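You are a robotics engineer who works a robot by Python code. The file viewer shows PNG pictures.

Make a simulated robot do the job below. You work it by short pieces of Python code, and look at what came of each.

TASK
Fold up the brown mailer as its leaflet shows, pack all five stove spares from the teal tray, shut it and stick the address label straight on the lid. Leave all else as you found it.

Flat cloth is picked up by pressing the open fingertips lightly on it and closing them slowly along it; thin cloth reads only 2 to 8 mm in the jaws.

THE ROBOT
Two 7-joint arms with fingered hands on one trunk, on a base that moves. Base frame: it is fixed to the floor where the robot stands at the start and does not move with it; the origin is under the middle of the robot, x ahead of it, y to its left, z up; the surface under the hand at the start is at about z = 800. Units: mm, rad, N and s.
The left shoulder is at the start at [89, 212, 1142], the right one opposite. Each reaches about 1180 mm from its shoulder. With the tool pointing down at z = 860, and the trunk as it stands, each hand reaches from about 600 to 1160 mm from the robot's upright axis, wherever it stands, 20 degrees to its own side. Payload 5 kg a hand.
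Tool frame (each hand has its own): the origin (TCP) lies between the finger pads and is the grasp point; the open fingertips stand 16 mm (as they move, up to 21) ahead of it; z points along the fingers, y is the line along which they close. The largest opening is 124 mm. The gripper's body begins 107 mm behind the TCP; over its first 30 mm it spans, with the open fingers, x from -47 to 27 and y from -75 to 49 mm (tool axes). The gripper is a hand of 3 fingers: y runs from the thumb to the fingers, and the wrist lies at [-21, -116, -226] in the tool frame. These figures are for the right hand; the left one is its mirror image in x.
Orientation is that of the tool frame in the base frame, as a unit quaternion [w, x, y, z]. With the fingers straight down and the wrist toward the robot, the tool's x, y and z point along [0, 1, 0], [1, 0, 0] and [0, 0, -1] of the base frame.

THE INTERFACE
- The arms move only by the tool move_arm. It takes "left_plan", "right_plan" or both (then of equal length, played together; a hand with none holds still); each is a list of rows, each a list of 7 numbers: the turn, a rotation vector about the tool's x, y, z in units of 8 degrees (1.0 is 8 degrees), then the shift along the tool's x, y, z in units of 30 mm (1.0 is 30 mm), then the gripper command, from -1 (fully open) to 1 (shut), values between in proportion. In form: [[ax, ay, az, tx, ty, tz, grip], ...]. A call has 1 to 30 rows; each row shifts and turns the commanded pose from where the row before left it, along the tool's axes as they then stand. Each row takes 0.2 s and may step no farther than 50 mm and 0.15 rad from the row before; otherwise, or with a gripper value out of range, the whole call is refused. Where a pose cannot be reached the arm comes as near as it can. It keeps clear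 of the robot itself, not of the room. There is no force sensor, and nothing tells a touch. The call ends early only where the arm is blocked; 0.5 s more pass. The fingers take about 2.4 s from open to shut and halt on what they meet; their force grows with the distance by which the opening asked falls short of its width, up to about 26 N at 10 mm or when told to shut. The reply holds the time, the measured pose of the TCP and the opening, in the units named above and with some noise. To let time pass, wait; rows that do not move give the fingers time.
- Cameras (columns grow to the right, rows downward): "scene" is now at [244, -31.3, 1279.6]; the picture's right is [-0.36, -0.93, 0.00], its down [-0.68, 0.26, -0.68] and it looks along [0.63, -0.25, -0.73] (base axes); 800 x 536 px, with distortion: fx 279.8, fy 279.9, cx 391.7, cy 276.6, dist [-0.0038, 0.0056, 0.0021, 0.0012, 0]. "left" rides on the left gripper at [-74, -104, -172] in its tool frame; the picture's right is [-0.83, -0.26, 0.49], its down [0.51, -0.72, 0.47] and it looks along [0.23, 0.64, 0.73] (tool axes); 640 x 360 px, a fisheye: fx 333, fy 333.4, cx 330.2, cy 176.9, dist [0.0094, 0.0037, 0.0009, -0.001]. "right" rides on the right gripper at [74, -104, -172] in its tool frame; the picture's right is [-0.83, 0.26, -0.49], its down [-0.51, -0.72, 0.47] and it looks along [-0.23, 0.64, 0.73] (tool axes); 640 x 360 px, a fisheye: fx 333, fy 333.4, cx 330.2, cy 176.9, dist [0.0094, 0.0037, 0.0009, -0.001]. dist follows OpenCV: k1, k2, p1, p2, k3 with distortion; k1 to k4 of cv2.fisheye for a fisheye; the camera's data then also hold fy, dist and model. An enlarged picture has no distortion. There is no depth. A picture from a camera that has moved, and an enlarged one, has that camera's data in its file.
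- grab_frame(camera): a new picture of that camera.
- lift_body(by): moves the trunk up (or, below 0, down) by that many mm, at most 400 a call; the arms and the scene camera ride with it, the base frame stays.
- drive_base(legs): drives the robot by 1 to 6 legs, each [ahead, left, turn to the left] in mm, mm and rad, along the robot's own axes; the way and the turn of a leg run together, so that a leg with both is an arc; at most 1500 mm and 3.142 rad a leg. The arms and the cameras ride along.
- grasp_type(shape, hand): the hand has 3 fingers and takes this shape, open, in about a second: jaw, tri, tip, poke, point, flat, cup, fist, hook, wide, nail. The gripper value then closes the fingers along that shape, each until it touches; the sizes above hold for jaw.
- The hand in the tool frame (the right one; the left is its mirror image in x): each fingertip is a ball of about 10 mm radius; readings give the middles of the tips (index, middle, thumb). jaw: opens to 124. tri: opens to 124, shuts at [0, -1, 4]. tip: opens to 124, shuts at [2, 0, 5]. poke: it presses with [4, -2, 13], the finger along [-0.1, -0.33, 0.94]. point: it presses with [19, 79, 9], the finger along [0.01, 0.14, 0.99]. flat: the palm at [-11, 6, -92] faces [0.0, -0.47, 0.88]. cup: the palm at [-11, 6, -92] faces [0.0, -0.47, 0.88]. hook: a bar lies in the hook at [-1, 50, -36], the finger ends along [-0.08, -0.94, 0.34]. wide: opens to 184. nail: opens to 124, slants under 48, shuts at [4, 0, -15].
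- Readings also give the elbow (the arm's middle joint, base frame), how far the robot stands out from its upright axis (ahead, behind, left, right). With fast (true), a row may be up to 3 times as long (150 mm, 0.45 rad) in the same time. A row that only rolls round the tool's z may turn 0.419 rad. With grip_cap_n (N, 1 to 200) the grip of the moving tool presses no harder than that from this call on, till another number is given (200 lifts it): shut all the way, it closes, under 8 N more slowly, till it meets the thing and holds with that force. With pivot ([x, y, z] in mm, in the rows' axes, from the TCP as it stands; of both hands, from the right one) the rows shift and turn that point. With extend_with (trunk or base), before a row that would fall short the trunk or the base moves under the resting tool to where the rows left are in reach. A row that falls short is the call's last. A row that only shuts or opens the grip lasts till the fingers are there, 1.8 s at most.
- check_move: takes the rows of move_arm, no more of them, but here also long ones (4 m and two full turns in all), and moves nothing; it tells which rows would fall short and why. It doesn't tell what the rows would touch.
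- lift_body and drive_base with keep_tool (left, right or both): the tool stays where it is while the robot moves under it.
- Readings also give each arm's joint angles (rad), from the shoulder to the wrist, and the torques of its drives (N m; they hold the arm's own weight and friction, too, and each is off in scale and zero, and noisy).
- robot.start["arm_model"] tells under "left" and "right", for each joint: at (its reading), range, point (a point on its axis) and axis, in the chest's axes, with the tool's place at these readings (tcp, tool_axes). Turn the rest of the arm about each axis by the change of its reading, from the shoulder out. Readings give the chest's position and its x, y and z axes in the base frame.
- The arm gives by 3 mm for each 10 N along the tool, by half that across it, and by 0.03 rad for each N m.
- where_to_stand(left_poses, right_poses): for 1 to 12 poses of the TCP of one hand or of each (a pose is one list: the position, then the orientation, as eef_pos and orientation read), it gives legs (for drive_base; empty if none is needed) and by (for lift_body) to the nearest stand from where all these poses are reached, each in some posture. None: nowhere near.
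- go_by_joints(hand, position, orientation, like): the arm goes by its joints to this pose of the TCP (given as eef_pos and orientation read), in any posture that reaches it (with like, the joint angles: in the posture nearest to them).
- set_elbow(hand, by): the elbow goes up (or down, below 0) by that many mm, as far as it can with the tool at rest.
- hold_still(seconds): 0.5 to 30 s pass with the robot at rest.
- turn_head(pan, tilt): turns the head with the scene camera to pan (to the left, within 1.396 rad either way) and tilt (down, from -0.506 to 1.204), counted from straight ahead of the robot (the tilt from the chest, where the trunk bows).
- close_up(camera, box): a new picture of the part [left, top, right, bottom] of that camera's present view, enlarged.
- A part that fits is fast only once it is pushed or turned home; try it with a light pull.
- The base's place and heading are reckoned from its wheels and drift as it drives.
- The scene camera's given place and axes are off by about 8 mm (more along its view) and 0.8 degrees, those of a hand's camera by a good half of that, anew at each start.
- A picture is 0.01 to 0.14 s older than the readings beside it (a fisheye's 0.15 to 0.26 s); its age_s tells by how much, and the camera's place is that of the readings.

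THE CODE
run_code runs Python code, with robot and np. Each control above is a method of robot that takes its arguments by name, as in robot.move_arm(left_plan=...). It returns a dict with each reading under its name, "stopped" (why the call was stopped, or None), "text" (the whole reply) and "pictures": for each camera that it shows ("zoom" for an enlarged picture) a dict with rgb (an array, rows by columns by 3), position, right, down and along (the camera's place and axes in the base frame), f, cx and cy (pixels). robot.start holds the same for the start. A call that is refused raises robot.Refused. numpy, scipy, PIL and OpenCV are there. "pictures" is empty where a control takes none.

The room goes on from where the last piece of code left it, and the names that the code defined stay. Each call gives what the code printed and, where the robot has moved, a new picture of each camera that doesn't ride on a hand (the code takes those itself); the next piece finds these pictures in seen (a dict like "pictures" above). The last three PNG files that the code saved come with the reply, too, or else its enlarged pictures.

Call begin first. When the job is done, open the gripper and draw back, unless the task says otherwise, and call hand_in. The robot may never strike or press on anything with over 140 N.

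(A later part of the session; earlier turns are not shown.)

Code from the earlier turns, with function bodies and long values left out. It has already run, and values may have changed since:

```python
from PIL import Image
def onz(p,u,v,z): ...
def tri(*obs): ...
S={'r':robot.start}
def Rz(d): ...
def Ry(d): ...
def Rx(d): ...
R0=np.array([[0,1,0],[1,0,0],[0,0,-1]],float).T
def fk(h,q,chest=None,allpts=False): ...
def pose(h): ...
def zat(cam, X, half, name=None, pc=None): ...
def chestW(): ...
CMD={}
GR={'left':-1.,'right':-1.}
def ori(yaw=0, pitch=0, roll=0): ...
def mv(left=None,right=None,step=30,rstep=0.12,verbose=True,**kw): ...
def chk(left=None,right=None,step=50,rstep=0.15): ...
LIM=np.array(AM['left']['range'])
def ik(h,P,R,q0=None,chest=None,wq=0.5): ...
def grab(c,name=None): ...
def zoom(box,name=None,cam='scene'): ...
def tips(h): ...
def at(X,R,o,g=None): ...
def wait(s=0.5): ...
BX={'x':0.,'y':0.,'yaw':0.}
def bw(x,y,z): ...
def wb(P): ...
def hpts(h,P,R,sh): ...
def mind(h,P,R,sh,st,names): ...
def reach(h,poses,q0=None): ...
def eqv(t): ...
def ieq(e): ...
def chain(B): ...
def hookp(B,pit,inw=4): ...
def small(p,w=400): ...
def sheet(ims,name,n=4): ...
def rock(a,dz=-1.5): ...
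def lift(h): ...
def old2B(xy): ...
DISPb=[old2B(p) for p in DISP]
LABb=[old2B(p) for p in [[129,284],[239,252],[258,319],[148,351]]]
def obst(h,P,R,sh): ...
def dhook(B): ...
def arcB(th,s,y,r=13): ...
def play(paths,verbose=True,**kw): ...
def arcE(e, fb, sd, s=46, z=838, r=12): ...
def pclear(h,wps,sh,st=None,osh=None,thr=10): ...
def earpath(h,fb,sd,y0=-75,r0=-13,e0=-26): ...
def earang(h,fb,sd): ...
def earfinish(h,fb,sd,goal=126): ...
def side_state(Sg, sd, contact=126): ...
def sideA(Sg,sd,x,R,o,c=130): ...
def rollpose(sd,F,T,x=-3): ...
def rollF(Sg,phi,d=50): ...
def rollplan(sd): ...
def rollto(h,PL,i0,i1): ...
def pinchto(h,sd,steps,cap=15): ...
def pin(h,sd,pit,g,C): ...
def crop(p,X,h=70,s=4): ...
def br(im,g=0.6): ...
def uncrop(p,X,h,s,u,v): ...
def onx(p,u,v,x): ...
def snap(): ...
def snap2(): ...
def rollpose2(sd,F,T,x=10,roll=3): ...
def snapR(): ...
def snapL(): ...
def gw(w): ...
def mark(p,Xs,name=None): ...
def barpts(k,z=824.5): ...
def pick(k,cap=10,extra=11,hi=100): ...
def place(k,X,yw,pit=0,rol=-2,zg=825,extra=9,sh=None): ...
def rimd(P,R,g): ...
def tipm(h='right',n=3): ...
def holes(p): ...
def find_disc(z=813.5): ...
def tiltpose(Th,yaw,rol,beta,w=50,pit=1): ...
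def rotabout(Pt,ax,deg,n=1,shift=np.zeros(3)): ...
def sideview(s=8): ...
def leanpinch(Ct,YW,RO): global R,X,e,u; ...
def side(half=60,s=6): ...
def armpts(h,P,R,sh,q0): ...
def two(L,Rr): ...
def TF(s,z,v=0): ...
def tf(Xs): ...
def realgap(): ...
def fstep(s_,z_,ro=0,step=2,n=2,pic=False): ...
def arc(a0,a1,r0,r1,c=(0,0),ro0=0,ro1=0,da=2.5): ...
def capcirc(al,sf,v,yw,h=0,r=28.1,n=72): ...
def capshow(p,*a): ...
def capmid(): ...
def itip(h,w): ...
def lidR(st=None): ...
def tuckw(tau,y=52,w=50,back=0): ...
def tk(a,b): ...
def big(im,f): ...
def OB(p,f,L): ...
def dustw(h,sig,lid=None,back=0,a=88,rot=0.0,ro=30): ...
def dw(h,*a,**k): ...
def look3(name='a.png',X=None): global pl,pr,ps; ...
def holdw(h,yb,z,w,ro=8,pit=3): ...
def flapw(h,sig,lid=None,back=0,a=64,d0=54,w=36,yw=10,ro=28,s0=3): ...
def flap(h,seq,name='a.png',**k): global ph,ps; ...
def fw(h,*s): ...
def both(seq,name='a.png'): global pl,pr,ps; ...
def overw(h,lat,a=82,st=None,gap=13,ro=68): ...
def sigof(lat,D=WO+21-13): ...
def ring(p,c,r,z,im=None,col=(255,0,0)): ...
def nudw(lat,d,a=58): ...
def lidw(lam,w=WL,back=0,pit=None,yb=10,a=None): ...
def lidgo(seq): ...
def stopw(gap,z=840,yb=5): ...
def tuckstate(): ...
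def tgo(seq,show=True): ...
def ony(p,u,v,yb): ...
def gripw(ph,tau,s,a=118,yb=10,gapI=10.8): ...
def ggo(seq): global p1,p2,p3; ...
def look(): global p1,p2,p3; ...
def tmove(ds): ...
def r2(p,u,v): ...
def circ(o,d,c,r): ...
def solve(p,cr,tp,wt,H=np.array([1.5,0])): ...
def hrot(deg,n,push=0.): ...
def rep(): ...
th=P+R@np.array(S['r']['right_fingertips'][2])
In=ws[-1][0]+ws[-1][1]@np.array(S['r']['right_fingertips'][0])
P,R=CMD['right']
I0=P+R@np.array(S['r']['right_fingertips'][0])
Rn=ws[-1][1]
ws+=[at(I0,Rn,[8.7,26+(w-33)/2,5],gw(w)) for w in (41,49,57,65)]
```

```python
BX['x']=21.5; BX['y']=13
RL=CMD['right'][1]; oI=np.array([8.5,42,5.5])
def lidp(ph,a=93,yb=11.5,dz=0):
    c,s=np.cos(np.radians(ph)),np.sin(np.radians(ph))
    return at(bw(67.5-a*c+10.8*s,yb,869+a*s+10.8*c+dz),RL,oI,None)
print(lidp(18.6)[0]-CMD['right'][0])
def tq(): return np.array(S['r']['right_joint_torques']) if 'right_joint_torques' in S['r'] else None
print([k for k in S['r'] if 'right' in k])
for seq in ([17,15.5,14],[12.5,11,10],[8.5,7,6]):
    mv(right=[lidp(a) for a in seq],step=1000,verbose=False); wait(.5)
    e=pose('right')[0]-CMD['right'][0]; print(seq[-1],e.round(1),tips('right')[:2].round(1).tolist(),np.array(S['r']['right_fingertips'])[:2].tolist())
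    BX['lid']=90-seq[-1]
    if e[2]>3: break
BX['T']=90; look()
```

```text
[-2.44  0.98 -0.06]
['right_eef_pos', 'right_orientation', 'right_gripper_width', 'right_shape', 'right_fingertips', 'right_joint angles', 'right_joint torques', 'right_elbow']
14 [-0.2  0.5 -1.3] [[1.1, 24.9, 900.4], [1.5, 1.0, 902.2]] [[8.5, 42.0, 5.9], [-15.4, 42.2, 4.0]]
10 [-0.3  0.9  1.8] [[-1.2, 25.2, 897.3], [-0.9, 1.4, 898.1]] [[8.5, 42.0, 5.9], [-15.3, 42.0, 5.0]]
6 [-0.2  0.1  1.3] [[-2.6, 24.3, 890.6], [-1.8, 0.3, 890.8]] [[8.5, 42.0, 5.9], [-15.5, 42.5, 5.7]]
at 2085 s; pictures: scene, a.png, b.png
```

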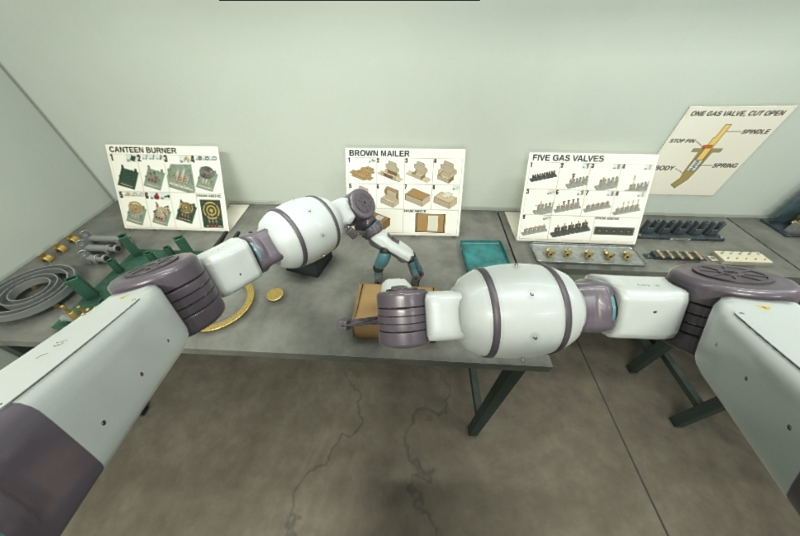

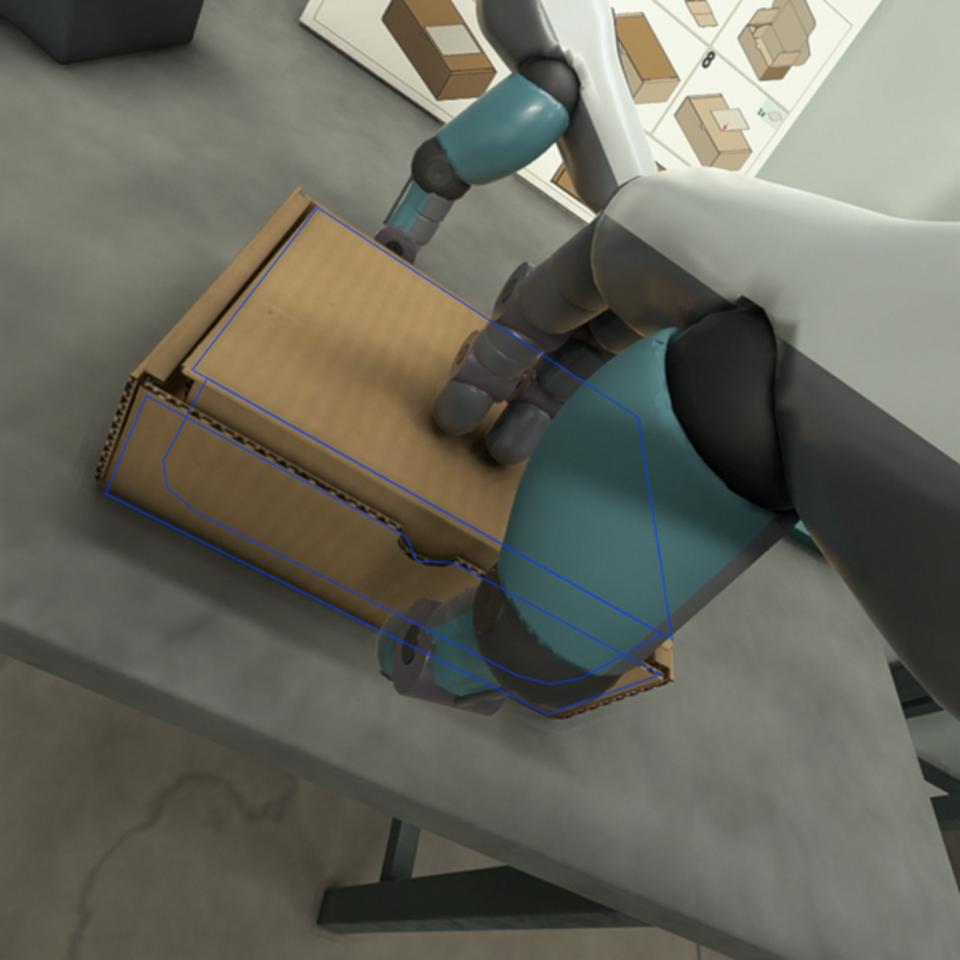

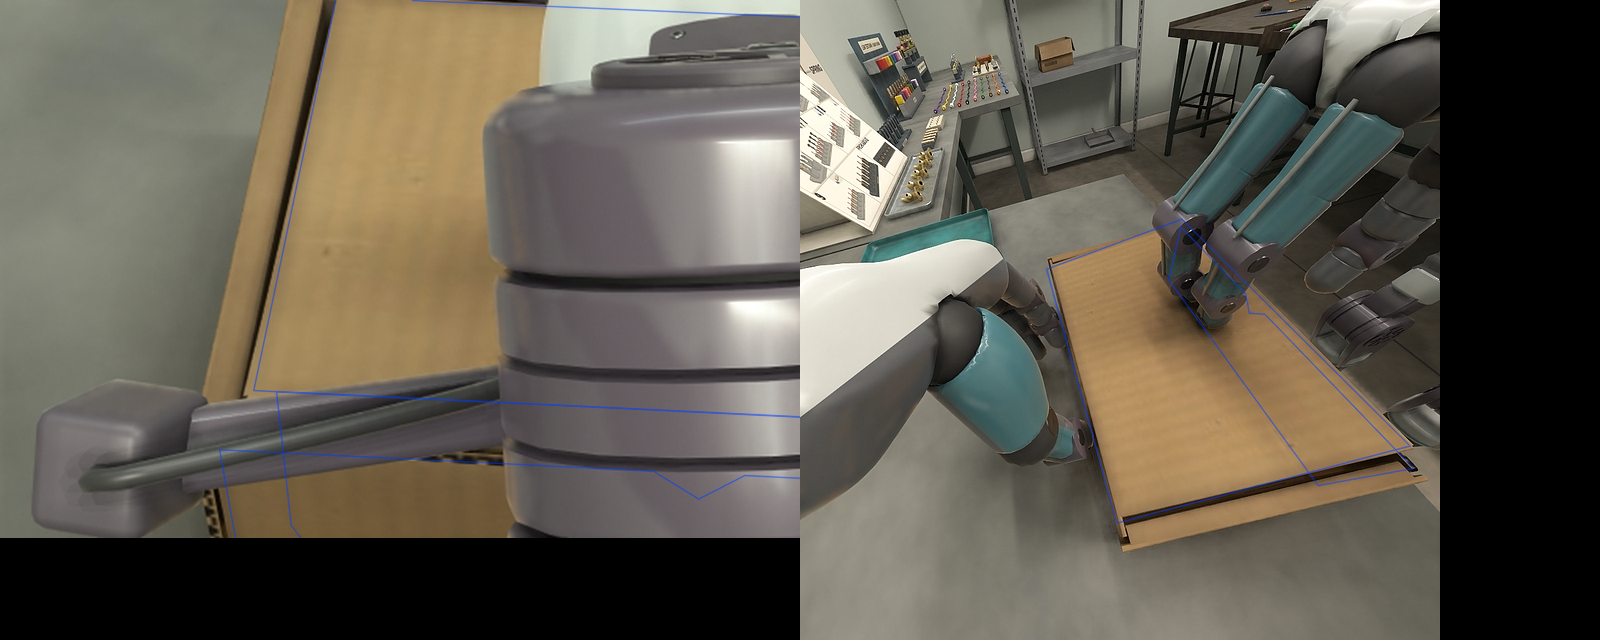

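```python
for seq in ([5,4],[3,2],[1,0],[-1],[-2],[-3]):
    mv(right=[lidp(a) for a in seq],step=1000,verbose=False); wait(.5)
    e=pose('right')[0]-CMD['right'][0]; print(seq[-1],e.round(1),tips('right')[:2].round(1).tolist(),np.array(S['r']['right_fingertips'])[:2].tolist(),np.round(S['r']['right_joint torques'],1))
    BX['lid']=90-max(seq[-1],0)
    if e[2]>3.5: break
BX['T']=90; look()
```

```text
4 [-0.8  0.8  0.5] [[-3.9, 25.1, 886.5], [-3.5, 0.6, 886.8]] [[8.5, 42.0, 5.9], [-16.0, 42.0, 5.5]] [34.6  2.5 13.3  7.4 -0.9  0.2  0.2]
2 [-0.3 -0.8  2.1] [[-4.0, 23.3, 885.0], [-3.8, -1.0, 885.1]] [[8.5, 42.0, 5.9], [-15.8, 41.9, 5.6]] [34.8  1.8 13.9  7.  -1.1  0.2  0.1]
0 [ 0.3  0.  -0. ] [[-3.8, 24.2, 879.6], [-2.8, 0.8, 880.6]] [[8.5, 42.0, 5.9], [-14.9, 42.8, 4.9]] [34.3  0.8 13.9  7.6 -1.1  0.4  0.2]
-1 [-0.1  1.3  1.4] [[-4.4, 25.6, 879.4], [-4.1, 0.8, 879.4]] [[8.5, 42.0, 5.9], [-16.3, 41.8, 5.8]] [33.3  2.2 11.7  7.1 -0.6 -0.2  0.1]
-2 [-0.2  1.   2.4] [[-4.7, 25.3, 879.1], [-3.4, 1.0, 879.7]] [[8.5, 42.0, 5.9], [-15.8, 42.9, 5.3]] [31.1  3.1 10.5  6.9  0.1 -0.2  0.1]
-3 [0.2 0.6 4. ] [[-4.4, 24.9, 879.2], [-4.0, 1.3, 879.8]] [[8.5, 42.0, 5.9], [-15.1, 42.1, 5.2]] [30.2  3.1  9.3  5.7  0.5 -0.2  0.1]
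at 2092 s; pictures: scene, a.png, b.png
```

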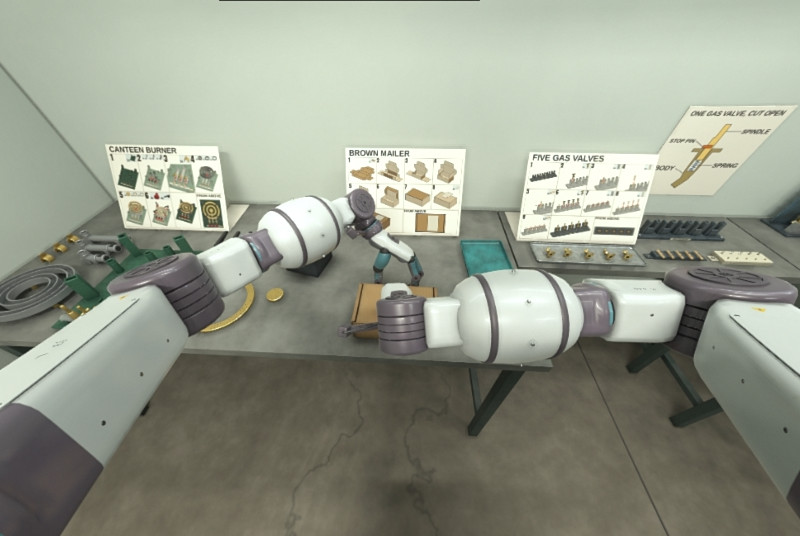

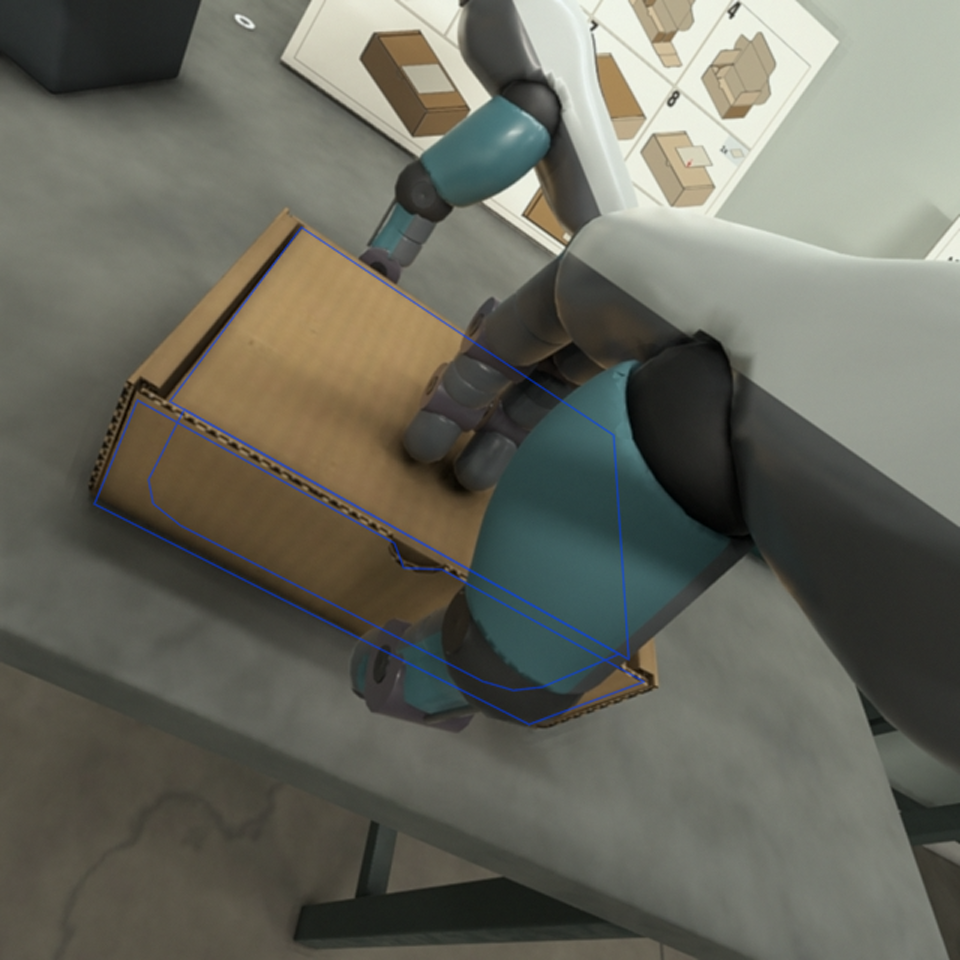

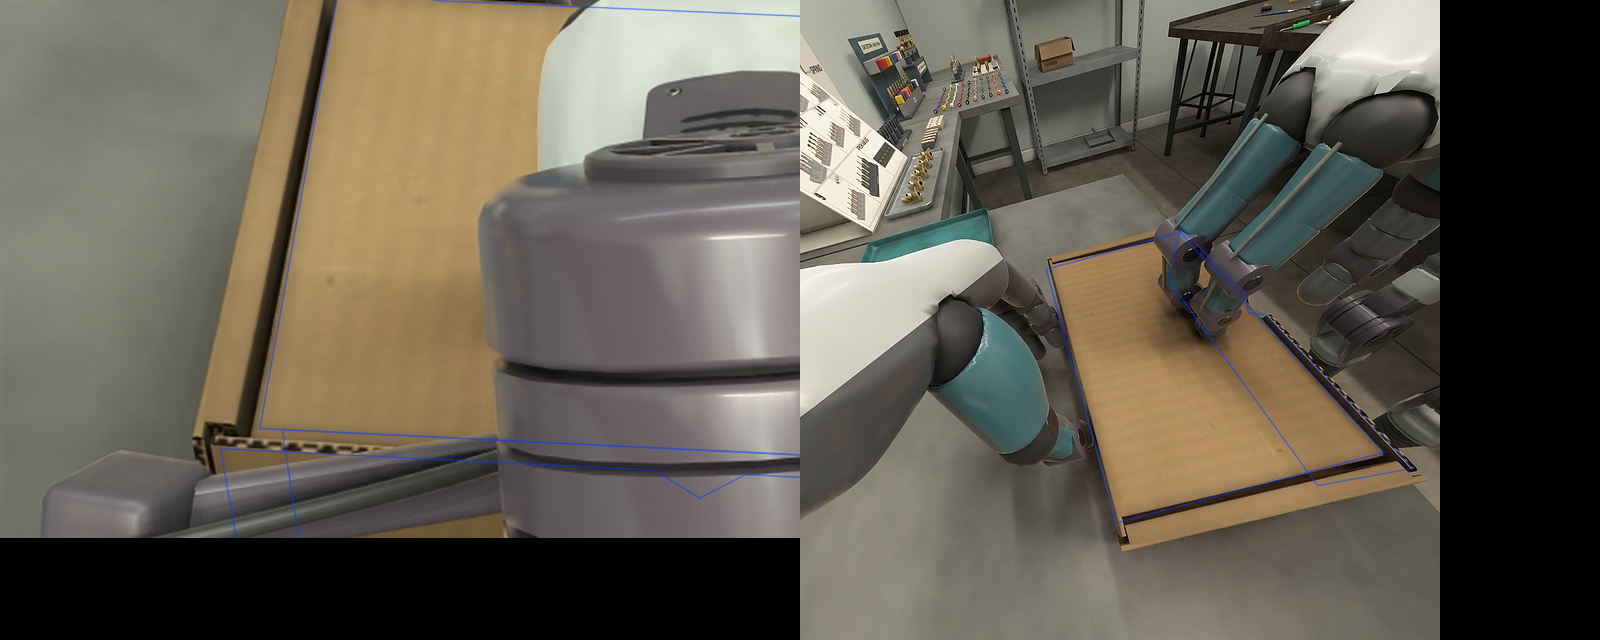

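```python
mv(right=[lidp(a) for a in (-1,1,3,5,8,12)],step=1000,verbose=False); wait(1.0)
print(tips('right').round(1).tolist())
BX['lid']=90; look()
ims=[zat('left',bw(-60,60,870),50)['rgb']]; wait(6); ims.append(zat('left',bw(-60,60,870),50)['rgb']); sheet(ims,'c.png',2)
```

```text
[[-0.3, 23.1, 899.3], [0.4, -1.2, 899.8], [-84.6, 13.4, 891.4]]
at 2101 s; pictures: scene, a.png, b.png, c.png
```

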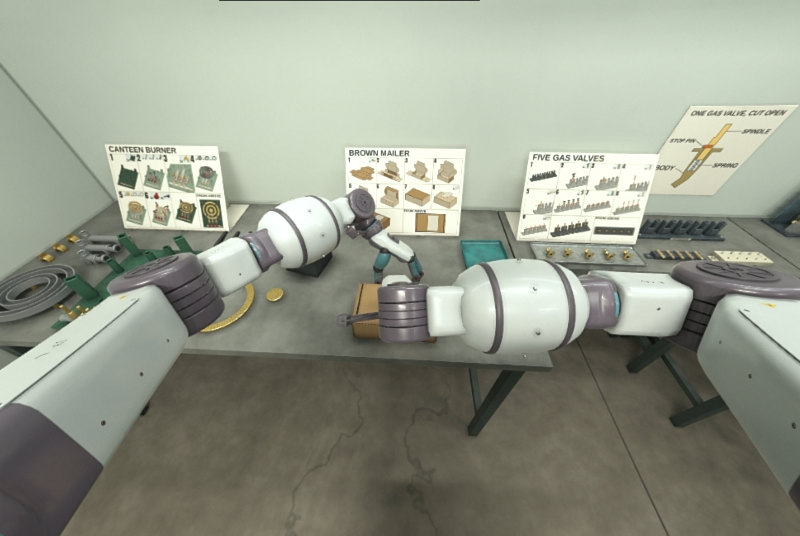

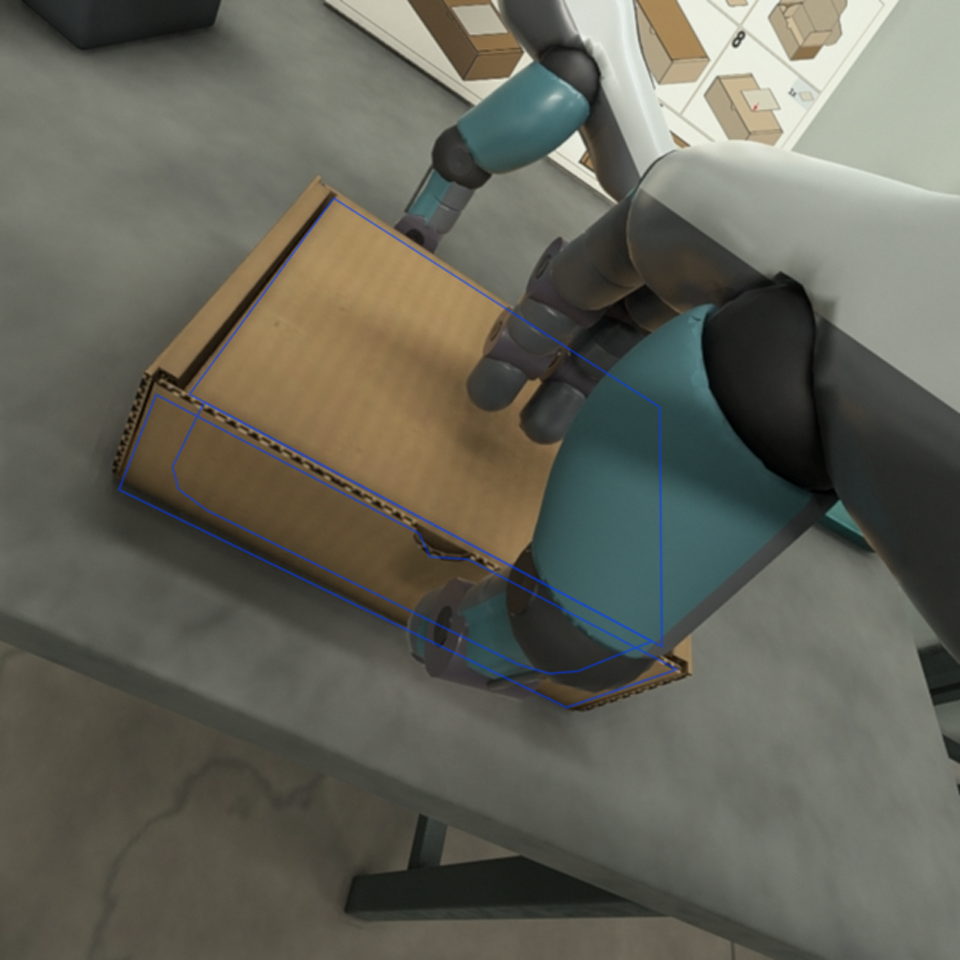

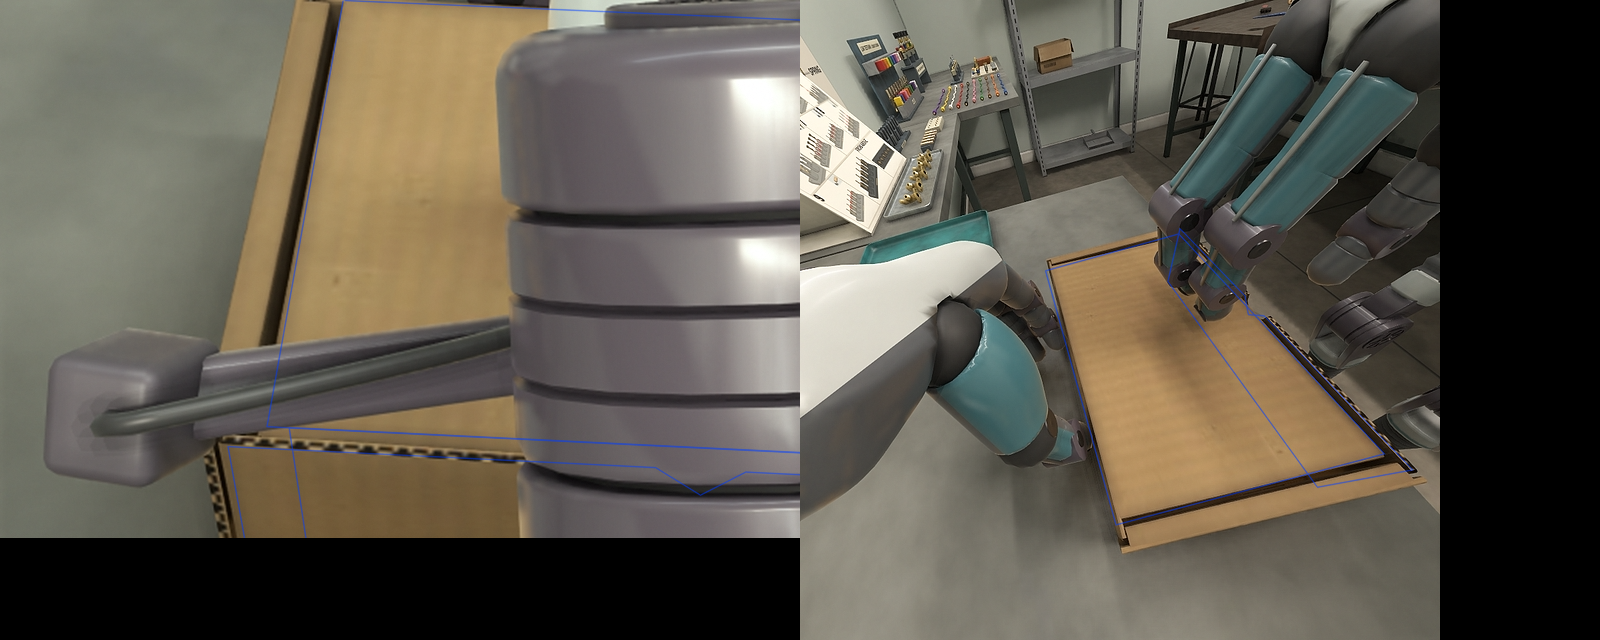

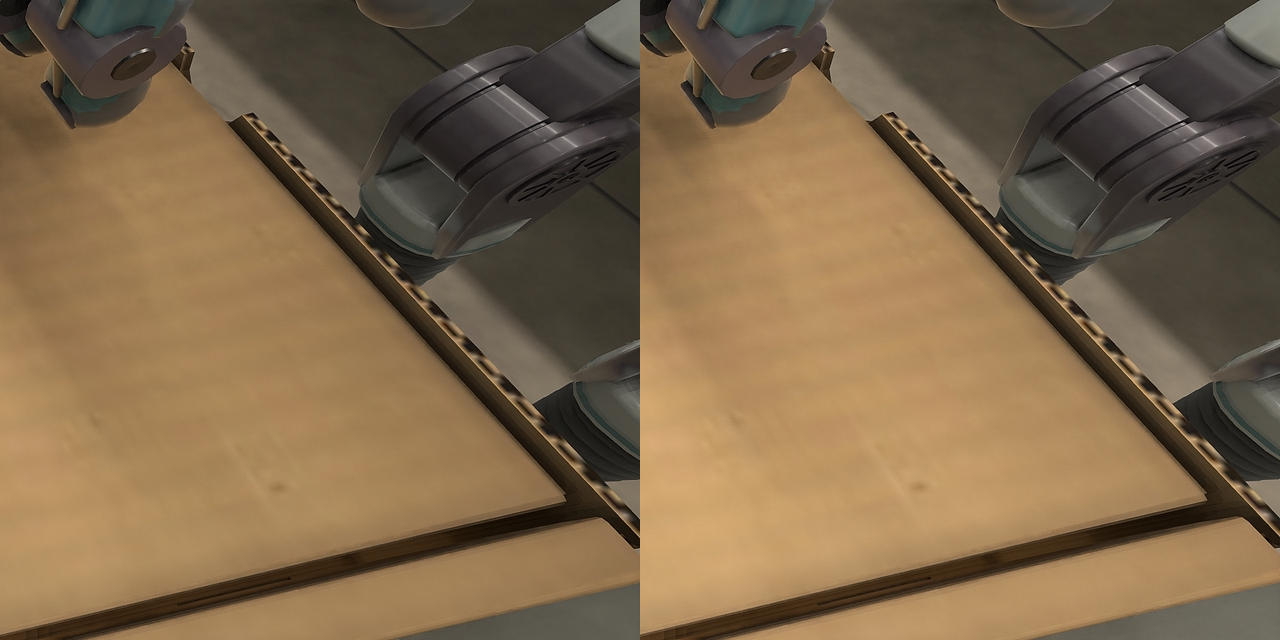

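```python
P,R=CMD['right']
wr=[(P+[0,0,50],R,None),(np.array([-70,-120,990.]),ori(30,5,0),None),(np.array([-100,-300,1020.]),ori(65,5,0),None)]
pclear('right',wr,GR['right'],BX,GR['left'])
print(chk(right=wr))
mv(right=wr,verbose=True)
wl=[stopw(14,845),stopw(22,930,40),(np.array([110,215,1000.]),ori(-60,0,-20),None)]
pclear('left',wl,GR['left'],BX,GR['right'])
print(chk(left=wl))
```

```text
other:i0/m1:84@[-42.  15. 912.] | table/t2:94@[-42.  15. 912.]
every row is in reach
right fingertips at the last pose, as now bent (base frame): [[498.0, -620.0, 1019.0], [521.0, -629.0, 1019.0], [475.0, -703.0, 1012.0]]
every row is in reach
right fingertips at the last pose, as now bent (base frame): [[498.0, -620.0, 1019.0], [521.0, -629.0, 1019.0], [475.0, -703.0, 1012.0]]
R P [-100.  -300.4 1020.6] err [ 0.  -0.4  0.6] aerr [ 0.5 -0.   0.1] w 64.1 jaw elb [-482. -709. 1297.] q [ 1.78  1.56 -1.57  2.23  1.84 -0.78 -0.56]
B/i1:3@[112.  19. 845.] | lid/i1:5@[112.  19. 845.] | table/m2:24@[112.  19. 845.] | other:m1/i0:302@[112.  19. 845.]
every row is in reach
left fingertips at the last pose, as now bent (base frame): [[681.0, -176.0, 998.0], [700.0, -163.0, 990.0], [641.0, -100.0, 996.0]]
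every row is in reach
left fingertips at the last pose, as now bent (base frame): [[681.0, -176.0, 998.0], [700.0, -163.0, 990.0], [641.0, -100.0, 996.0]]
at 2104 s; pictures: scene
```

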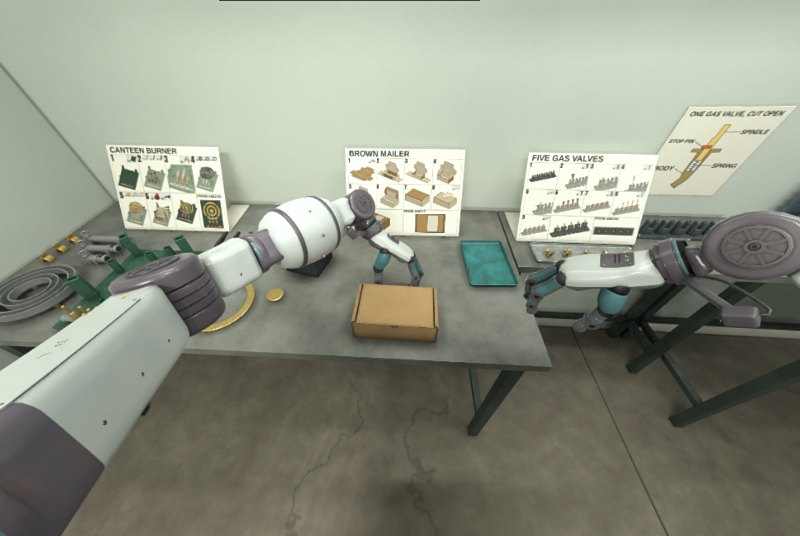

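```python
mv(left=wl)
Image.fromarray(big(grab('left')['rgb'],2)).save('c.png')
w2=[(np.array([-20,290,1020.]),ori(-60,0,-10),None),(np.array([-110,330,1020.]),ori(-65,5,0),None)]
print(chk(left=w2)); mv(left=w2)
ps=grab('scene')
pz=zoom([340,140,470,245],'a.png','scene')
pd=zat('scene',[190,300,870],140,'b.png')
```

```text
L P [108.7 215.7 999.6] err [-1.3  0.7 -0.4] aerr [-0.   0.1 -0.3] w 63.8 jaw elb [-277.  528. 1191.] q [ 1.6   0.78 -1.22  1.38  1.95 -1.26 -0.56]
every row is in reach
left fingertips at the last pose, as now bent (base frame): [[452.0, -76.0, 1019.0], [473.0, -65.0, 1019.0], [419.0, 2.0, 1012.0]]
every row is in reach
left fingertips at the last pose, as now bent (base frame): [[452.0, -76.0, 1019.0], [473.0, -65.0, 1019.0], [419.0, 2.0, 1012.0]]
L P [-109.9  330.1 1020. ] err [0.1 0.1 0. ] aerr [ 0.1  0.1 -0.1] w 63.8 jaw elb [-537.  664. 1262.] q [ 1.4   1.44 -1.14  2.08  1.94 -0.93 -0.75]
at 2110 s; pictures: scene, c.png, a.png, b.png
```

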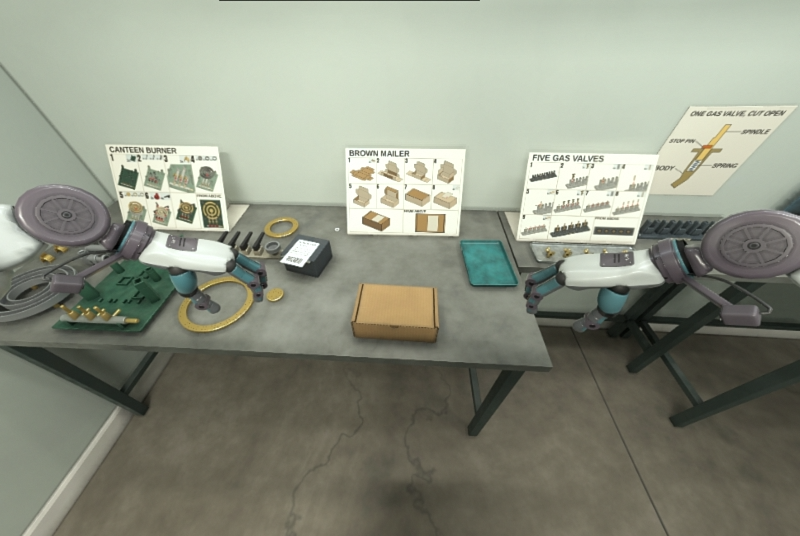

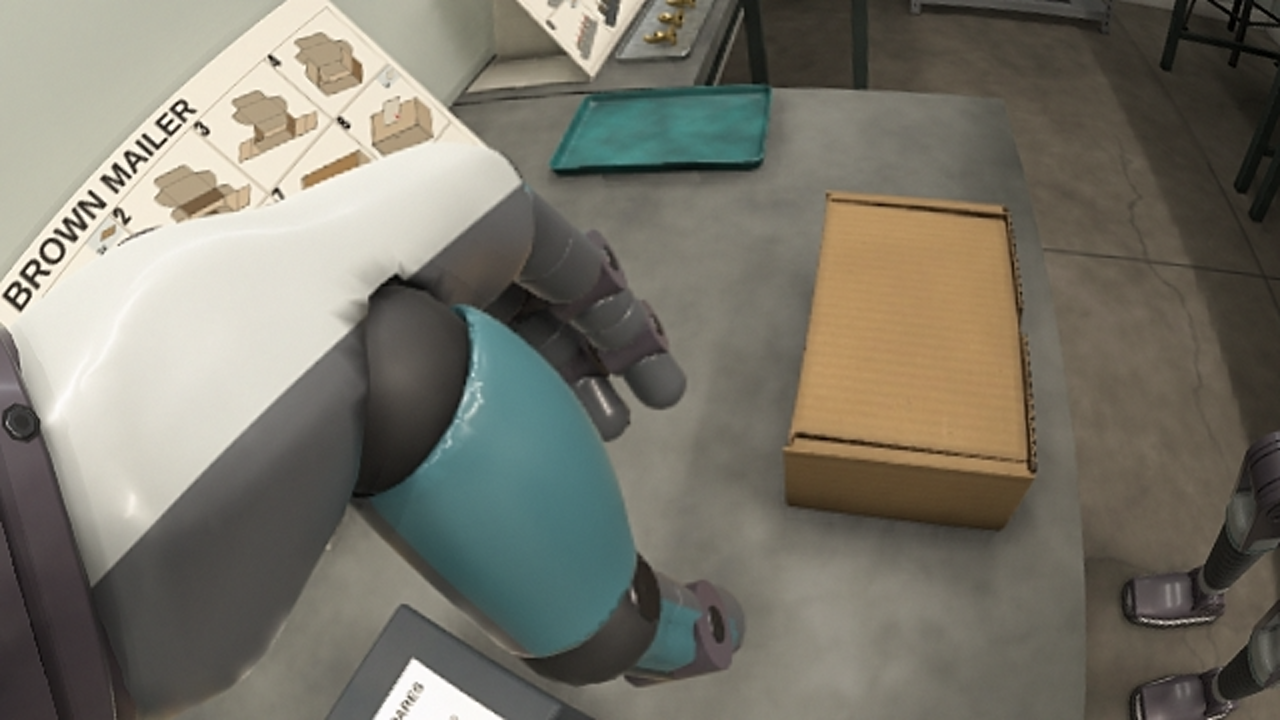

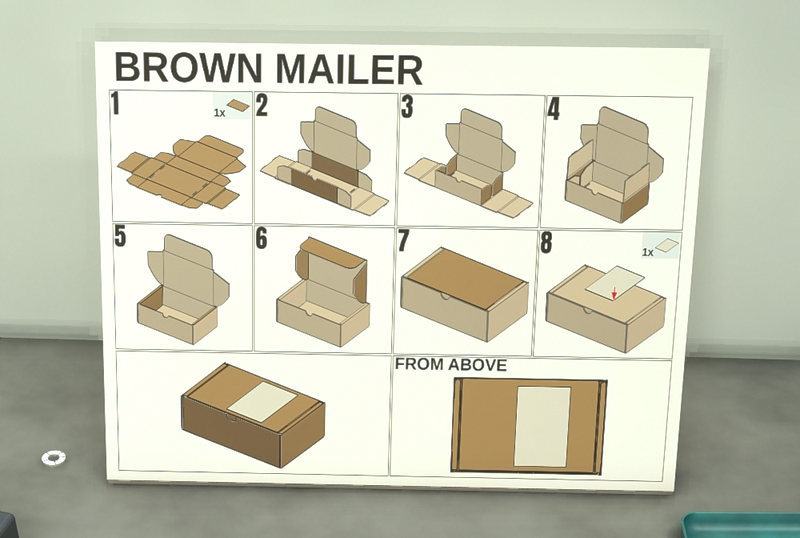

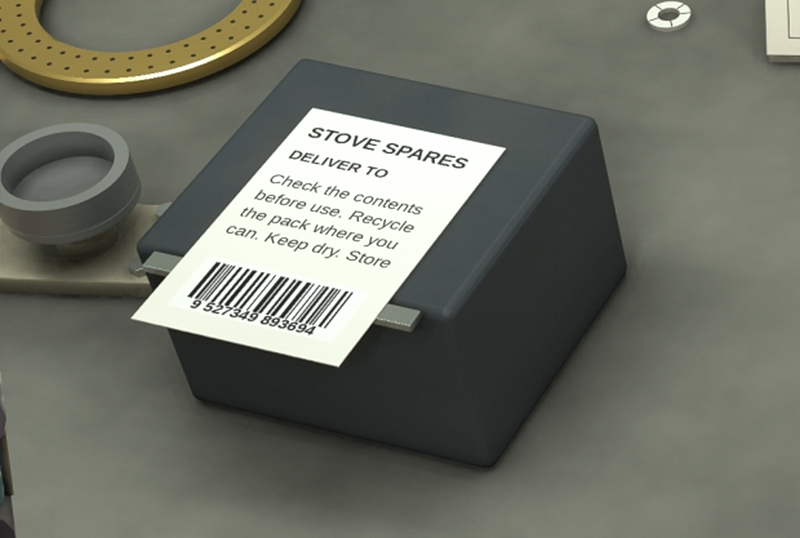

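```python
print(LABb,DISPb)
for uv in [(312,108),(506,148),(341,367),(131,319)]: print(onz(pd,*uv,883).round(1))
for uv in [(303,60),(596,117),(447,318),(138,248)]: print(onz(pd,*uv,881).round(1))
for uv in [(626,270),(492,466),(195,398)]: print(onz(pd,*uv,800.5).round(1))
```

```text
[array([682.01, -51.13,   0.  ]), array([795.56, -66.36,   0.  ]), array([804.35,   2.73,   0.  ]), array([690.8 ,  17.96,   0.  ])] [array([720.11, -75.72,   0.  ]), array([828.11, -87.74,   0.  ]), array([843.57,  51.12,   0.  ]), array([735.56,  63.14,   0.  ])]
[257.2 348.2 883. ]
[240.4 274.8 883. ]
[130.3 299.4 883. ]
[147.3 373.4 883. ]
[286.3 361.  881. ]
[261.7 248.7 881. ]
[157.  273.1 881. ]
[183.1 384.6 881. ]
[271.1 253.  800.5]
[167.7 277.  800.5]
[193.2 391.3 800.5]
at 2110 s; pictures: none, as the robot has not moved
```

```python
LE=np.array([138.8,336.4,883]); YL=-12.8; uL=Rz(YL)[:,0]; vL=Rz(YL)[:,1]
v1=(LE-uL*90+[0,-20,110],ori(YL-10,25,0),None); v2=(LE-uL*75+[0,0,35],ori(YL,60,0),None); v3=(LE+uL*8,ori(YL,72,0),None)
reach('left',[v1,v2,v3],S['r']['left_joint angles'])
chk(left=[v1,v2,v3])
pclear('left',[v1,v2],GR['left'],BX,GR['right'])
X,r,nm=hpts('left',v3[0],v3[1],0.5)
for part in sorted(set(nm)):
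    i=min([i for i in range(len(nm)) if nm[i]==part],key=lambda i:X[i,2]-r[i]); print(part,X[i].round(),round(X[i,2]-r[i]))
```

```text
[ 51. 336. 993.] e 0.0 [ 0.91  1.24 -0.71  2.02  0.96 -0.51  0.34] elb [-517.  640. 1161.] wr [-125.  434. 1148.]
[ 66. 353. 918.] e 0.0 [ 0.85  1.2  -1.09  1.86  1.69  0.65 -0.59] elb [-521.  629. 1125.] wr [-176.  430.  931.]
[147. 335. 883.] e 0.0 [ 0.92  0.95 -1.12  1.53  1.37  0.81 -0.34] elb [-453.  570. 1045.] wr [-93. 411. 843.]
every row is in reach
left fingertips at the last pose, as now bent (base frame): [[711.0, -25.0, 922.0], [715.0, -1.0, 922.0], [686.0, -12.0, 841.0]]
table/t2:70@[ 66. 353. 918.] | other:m0/m0:520@[ -95.  331. 1018.]
cam [-70. 304. 831.] 806
flange [-51. 401. 861.] 829
i0 [119. 323. 924.] 911
i1 [145. 323. 910.] 898
i2 [156. 324. 903.] 893
m0 [122. 358. 947.] 934
m1 [145. 351. 921.] 909
m2 [160. 347. 902.] 892
palm [-11. 376. 883.] 861
stalk [-67. 307. 831.] 823
t0 [ 80. 347. 862.] 847
t1 [119. 340. 858.] 845
t2 [119. 340. 858.] 845
wrist [-93. 411. 843.] 791
at 2110 s; pictures: scene
```

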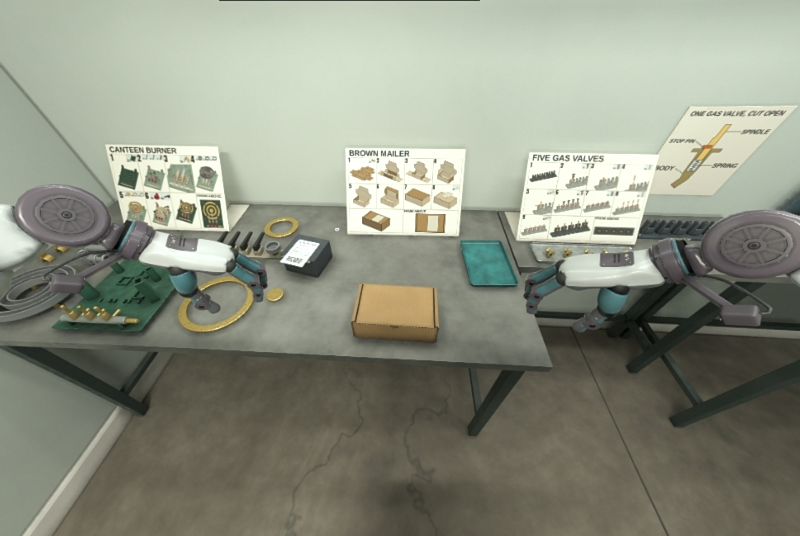

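```python
print(LIM)
FL=np.diag([-1.,-1,1])
def multi(h,P,R,n=30):
    rng=np.random.default_rng(0); sols=[]
    for i in range(n):
        q0=np.array(S['r'][h+'_joint angles'],float); q0[4:]=rng.uniform(LIM[4:,0],LIM[4:,1]); q0[:4]+=rng.normal(0,.3,4)
        q,e=ik(h,np.array(P,float),R,q0,wq=0.05)
        if e<1: 
            m=np.minimum(q-LIM[:,0],LIM[:,1]-q).min(); pts=fk(h,q,chestW(),True)[2]; sols.append((round(m,2),q.round(2),pts[3].round()))
    sols.sort(key=lambda s:-s[0])
    for s in sols[:4]: print('  ',s)
    if not sols: print('   none')
for nm_,P_,R_ in [('disp up90',LE+uL*8,ori(YL,90,0)@FL),('box up80',bw(-45,-16,892),ori(0.8,80,0)@FL),('disp 65',LE+uL*8,ori(YL,65,0)),('box 65',bw(-45,-16,905),ori(0.8,65,0))]:
    print(nm_); multi('left',P_,R_)
```

```text
[[-1.15  2.97]
 [-0.4   2.57]
 [-2.57  2.57]
 [ 0.03  2.51]
 [-2.86  2.86]
 [-2.01  2.01]
 [-3.    3.  ]]
disp up90
   (np.float64(0.69), array([ 1.36,  1.08, -1.49,  1.82,  0.34, -0.53, -2.05]), array([-411.,  608., 1159.]))
   (np.float64(0.69), array([ 1.39,  1.08, -1.52,  1.82,  0.33, -0.52, -2.03]), array([-408.,  609., 1164.]))
   (np.float64(0.69), array([ 1.57,  1.07, -1.76,  1.82,  0.23, -0.5 , -1.84]), array([-389.,  609., 1198.]))
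   (np.float64(0.69), array([ 1.39,  1.08, -1.52,  1.82,  0.33, -0.52, -2.03]), array([-408.,  609., 1164.]))
box up80
   (np.float64(0.35), array([ 1.01,  0.46, -1.25,  2.16,  0.04, -1.65, -1.9 ]), array([-337.,  389.,  947.]))
   (np.float64(0.35), array([ 1.36,  0.5 , -1.61,  2.16,  0.21, -1.61, -1.57]), array([-248.,  414., 1056.]))
   (np.float64(0.35), array([ 1.73,  0.42, -2.  ,  2.16,  0.38, -1.5 , -1.21]), array([-172.,  387., 1191.]))
   (np.float64(0.35), array([ 1.35,  0.5 , -1.6 ,  2.16,  0.21, -1.61, -1.57]), array([-250.,  414., 1053.]))
disp 65
   (np.float64(0.91), array([ 0.48,  0.56, -0.21,  1.6 ,  0.05,  0.22,  0.53]), array([-537.,  442.,  895.]))
   (np.float64(0.91), array([ 0.87,  0.97, -1.03,  1.6 ,  1.46,  0.63, -0.44]), array([-467.,  577., 1049.]))
   (np.float64(0.91), array([ 0.59,  0.78, -0.53,  1.6 ,  1.03,  0.36, -0.24]), array([-516.,  520.,  961.]))
   (np.float64(0.91), array([ 0.98,  1.  , -1.19,  1.6 ,  1.53,  0.7 , -0.44]), array([-452.,  586., 1072.]))
box 65
   (np.float64(0.47), array([ 0.47,  0.43, -0.95,  2.05, -1.37, -0.95,  1.52]), array([-542.,  367.,  856.]))
   (np.float64(0.47), array([ 0.87,  0.58, -1.4 ,  2.05,  1.93,  1.33, -1.5 ]), array([-409.,  436.,  932.]))
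   (np.float64(0.47), array([ 0.94,  0.59, -1.48,  2.05, -1.18, -1.39,  1.66]), array([-387.,  440.,  947.]))
   (np.float64(0.47), array([ 0.67,  0.53, -1.17,  2.05, -1.29, -1.15,  1.57]), array([-474.,  411.,  891.]))
at 2110 s; pictures: none, as the robot has not moved
```

```python
def up(yaw,p,roll=0): return Rz(yaw)@Rx(roll)@Ry(-p)@R0@FL
for p_ in (90,82):
  for g_ in (gw(30),1.):
    X,r,nm=hpts('left',LE+uL*4,up(YL,p_),g_); o=[]
    for part in sorted(set(nm)):
        i=min([i for i in range(len(nm)) if nm[i]==part],key=lambda i:X[i,2]-r[i]); 
        if X[i,2]-r[i]<870: o.append((part,X[i].round().tolist(),round(X[i,2]-r[i])))
    print(p_,round(g_,2),o)
print('disc',onz(ps,275,294,810).round(),'ring',onz(ps,253,297,812).round(),onz(ps,215,331,812).round())
Pv=np.array([10,366,1010.]); Rv=up(YL,70)
q0=np.array(S['r']['left_joint angles']); q1,e=ik('left',Pv,Rv,[1.4,1.2,-1.4,2.0,0.3,-0.6,-2.0]); print(q1.round(2),e)
for t in np.linspace(0,1,7):
    q=q0+(q1-q0)*t; p_,T_=fk('left',q,chestW()); X,r,nm=hpts('left',p_,T_,GR['left']); print(p_.round(),round((X[:,2]-r).min()))
```

```text
90 0.52 [('i0', [55.0, 378.0, 847.0], 835), ('i1', [112.0, 360.0, 852.0], 838), ('i2', [138.0, 349.0, 857.0], 845), ('m0', [92.0, 330.0, 831.0], 818), ('m1', [92.0, 330.0, 831.0], 818), ('m2', [123.0, 324.0, 849.0], 837), ('palm', [29.0, 341.0, 848.0], 831)]
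90 1.0 [('i0', [55.0, 378.0, 847.0], 835), ('i1', [112.0, 360.0, 859.0], 846), ('i2', [139.0, 349.0, 870.0], 858), ('m0', [36.0, 341.0, 838.0], 826), ('m1', [95.0, 329.0, 840.0], 827), ('m2', [125.0, 323.0, 863.0], 851), ('palm', [29.0, 341.0, 848.0], 831)]
82 0.52 [('i0', [108.0, 361.0, 857.0], 844), ('i1', [108.0, 361.0, 857.0], 844), ('i2', [135.0, 350.0, 859.0], 847), ('m0', [86.0, 331.0, 838.0], 825), ('m1', [86.0, 331.0, 838.0], 825), ('m2', [118.0, 325.0, 851.0], 839), ('palm', [25.0, 342.0, 864.0], 847)]
82 1.0 [('i0', [51.0, 379.0, 861.0], 849), ('i1', [109.0, 361.0, 864.0], 851), ('i2', [137.0, 349.0, 871.0], 859), ('m0', [90.0, 330.0, 847.0], 834), ('m1', [90.0, 330.0, 847.0], 834), ('m2', [122.0, 324.0, 865.0], 853), ('palm', [25.0, 342.0, 864.0], 847)]
disc [ 81. 387. 810.] ring [ 64. 447. 812.] [-60. 501. 812.]
[ 1.54  1.36 -1.38  2.19  1.05 -0.97 -2.49] 0.0019085453928650955
[-111.  331. 1019.] 1003
[-93. 351. 998.] 980
[-71. 368. 988.] 960
[-48. 379. 986.] 949
[-25. 382. 991.] 947
[  -5.  377. 1000.] 951
[  10.  366. 1010.] 957
at 2110 s; pictures: none, as the robot has not moved
```

```python
ws=[]
for t in np.linspace(0,1,9)[1:]:
    p_,T_=fk('left',q0+(q1-q0)*t,chestW()); ws.append((p_+[0,0,25*np.sin(np.pi*t)],T_,None))
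ws[-1]=(Pv,Rv,gw(40))
t=chk(left=ws)
if 'every row is in reach' in t:
    mv(left=ws); wait(.5)
    la=zat('left',[190,325,883],110); laf=grab('left')
    sheet([la['rgb'],laf['rgb']],'a.png',2)
```

```text
every row is in reach
left fingertips at the last pose, as now bent (base frame): [[549.0, 19.0, 969.0], [545.0, -4.0, 969.0], [575.0, 6.0, 1049.0]]
L P [  11.6  366.2 1011.1] err [1.6 0.2 1.1] aerr [ 0.2 -0.   0.1] w 39.8 jaw elb [-503.  658. 1242.] q [ 1.44  1.35 -1.26  2.19  1.04 -1.   -2.5 ]
at 2117 s; pictures: scene, a.png
```

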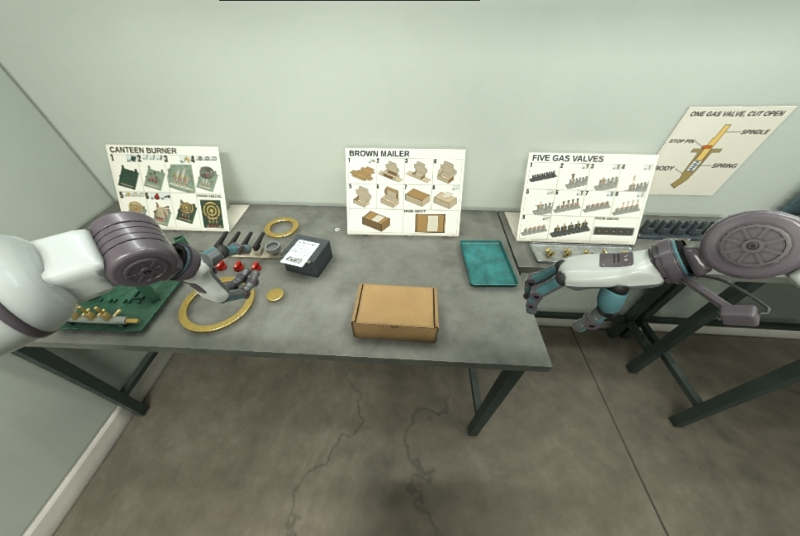

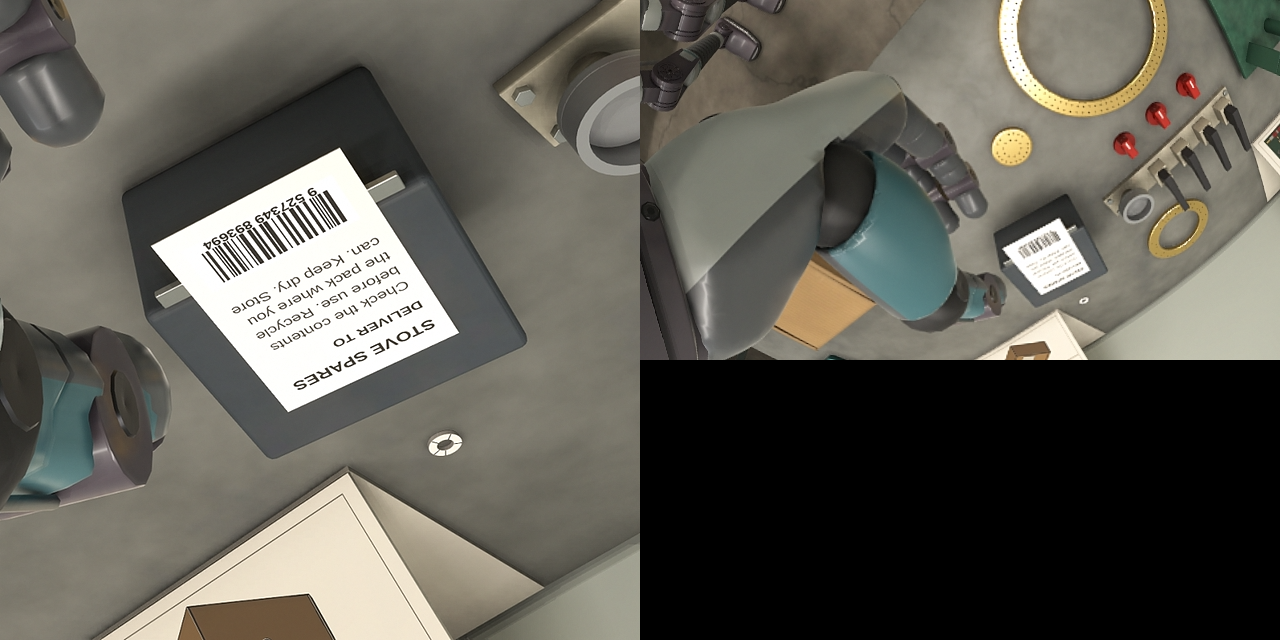

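```python
cs=[(312,108),(506,148),(341,367),(131,319)]; ca=[(459,334),(288,411),(151,245),(341,148)]
LC=[]
for a,b in zip(cs,ca):
    X,res=tri((pd,*a),(la,*b)); LC.append(X); print(X.round(1),res)
LC=np.array(LC); print([np.linalg.norm(LC[i]-LC[(i+1)%4]).round(1) for i in range(4)])
print('bar',tri((pd,413,324),(la,157,298)),tri((pd,143,266),(la,399,172)))
w=(LE-uL*55+[0,0,25],up(YL,86),None)
pclear('left',[w],GR['left'],BX,GR['right']); t=chk(left=[w])
if 'every row is in reach' in t:
    mv(left=[w]); wait(.5)
    lb=zat('left',[180,325,883],100); Image.fromarray(big(lb['rgb'],1.5)).save('a.png')
```

```text
[265.1 352.2 876.5] [0. 0.]
[248.6 278.4 875.6] [0.4 0.4]
[138.4 304.1 874.3] [0.4 0.4]
[155.3 378.7 875.1] [0. 0.]
[np.float64(75.7), np.float64(113.1), np.float64(76.5), np.float64(113.0)]
bar (array([160.19, 286.81, 873.87]), array([0.4, 0.4])) (array([182.49, 385.08, 872.99]), array([0.4, 0.4]))
label/i2:42@[ 85. 349. 908.] | table/m0:43@[ 85. 349. 908.] | other:m0/wrist:572@[ 77. 351. 919.]
every row is in reach
left fingertips at the last pose, as now bent (base frame): [[637.0, 5.0, 879.0], [634.0, -19.0, 878.0], [639.0, -4.0, 939.0]]
L P [ 85.6 347.6 907.6] err [ 0.4 -1.  -0.4] aerr [ 0.2 -0.1 -0. ] w 39.9 jaw elb [-468.  631. 1167.] q [ 1.22  1.19 -1.31  1.99  0.48 -0.63 -2.22]
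at 2119 s; pictures: scene, a.png
```

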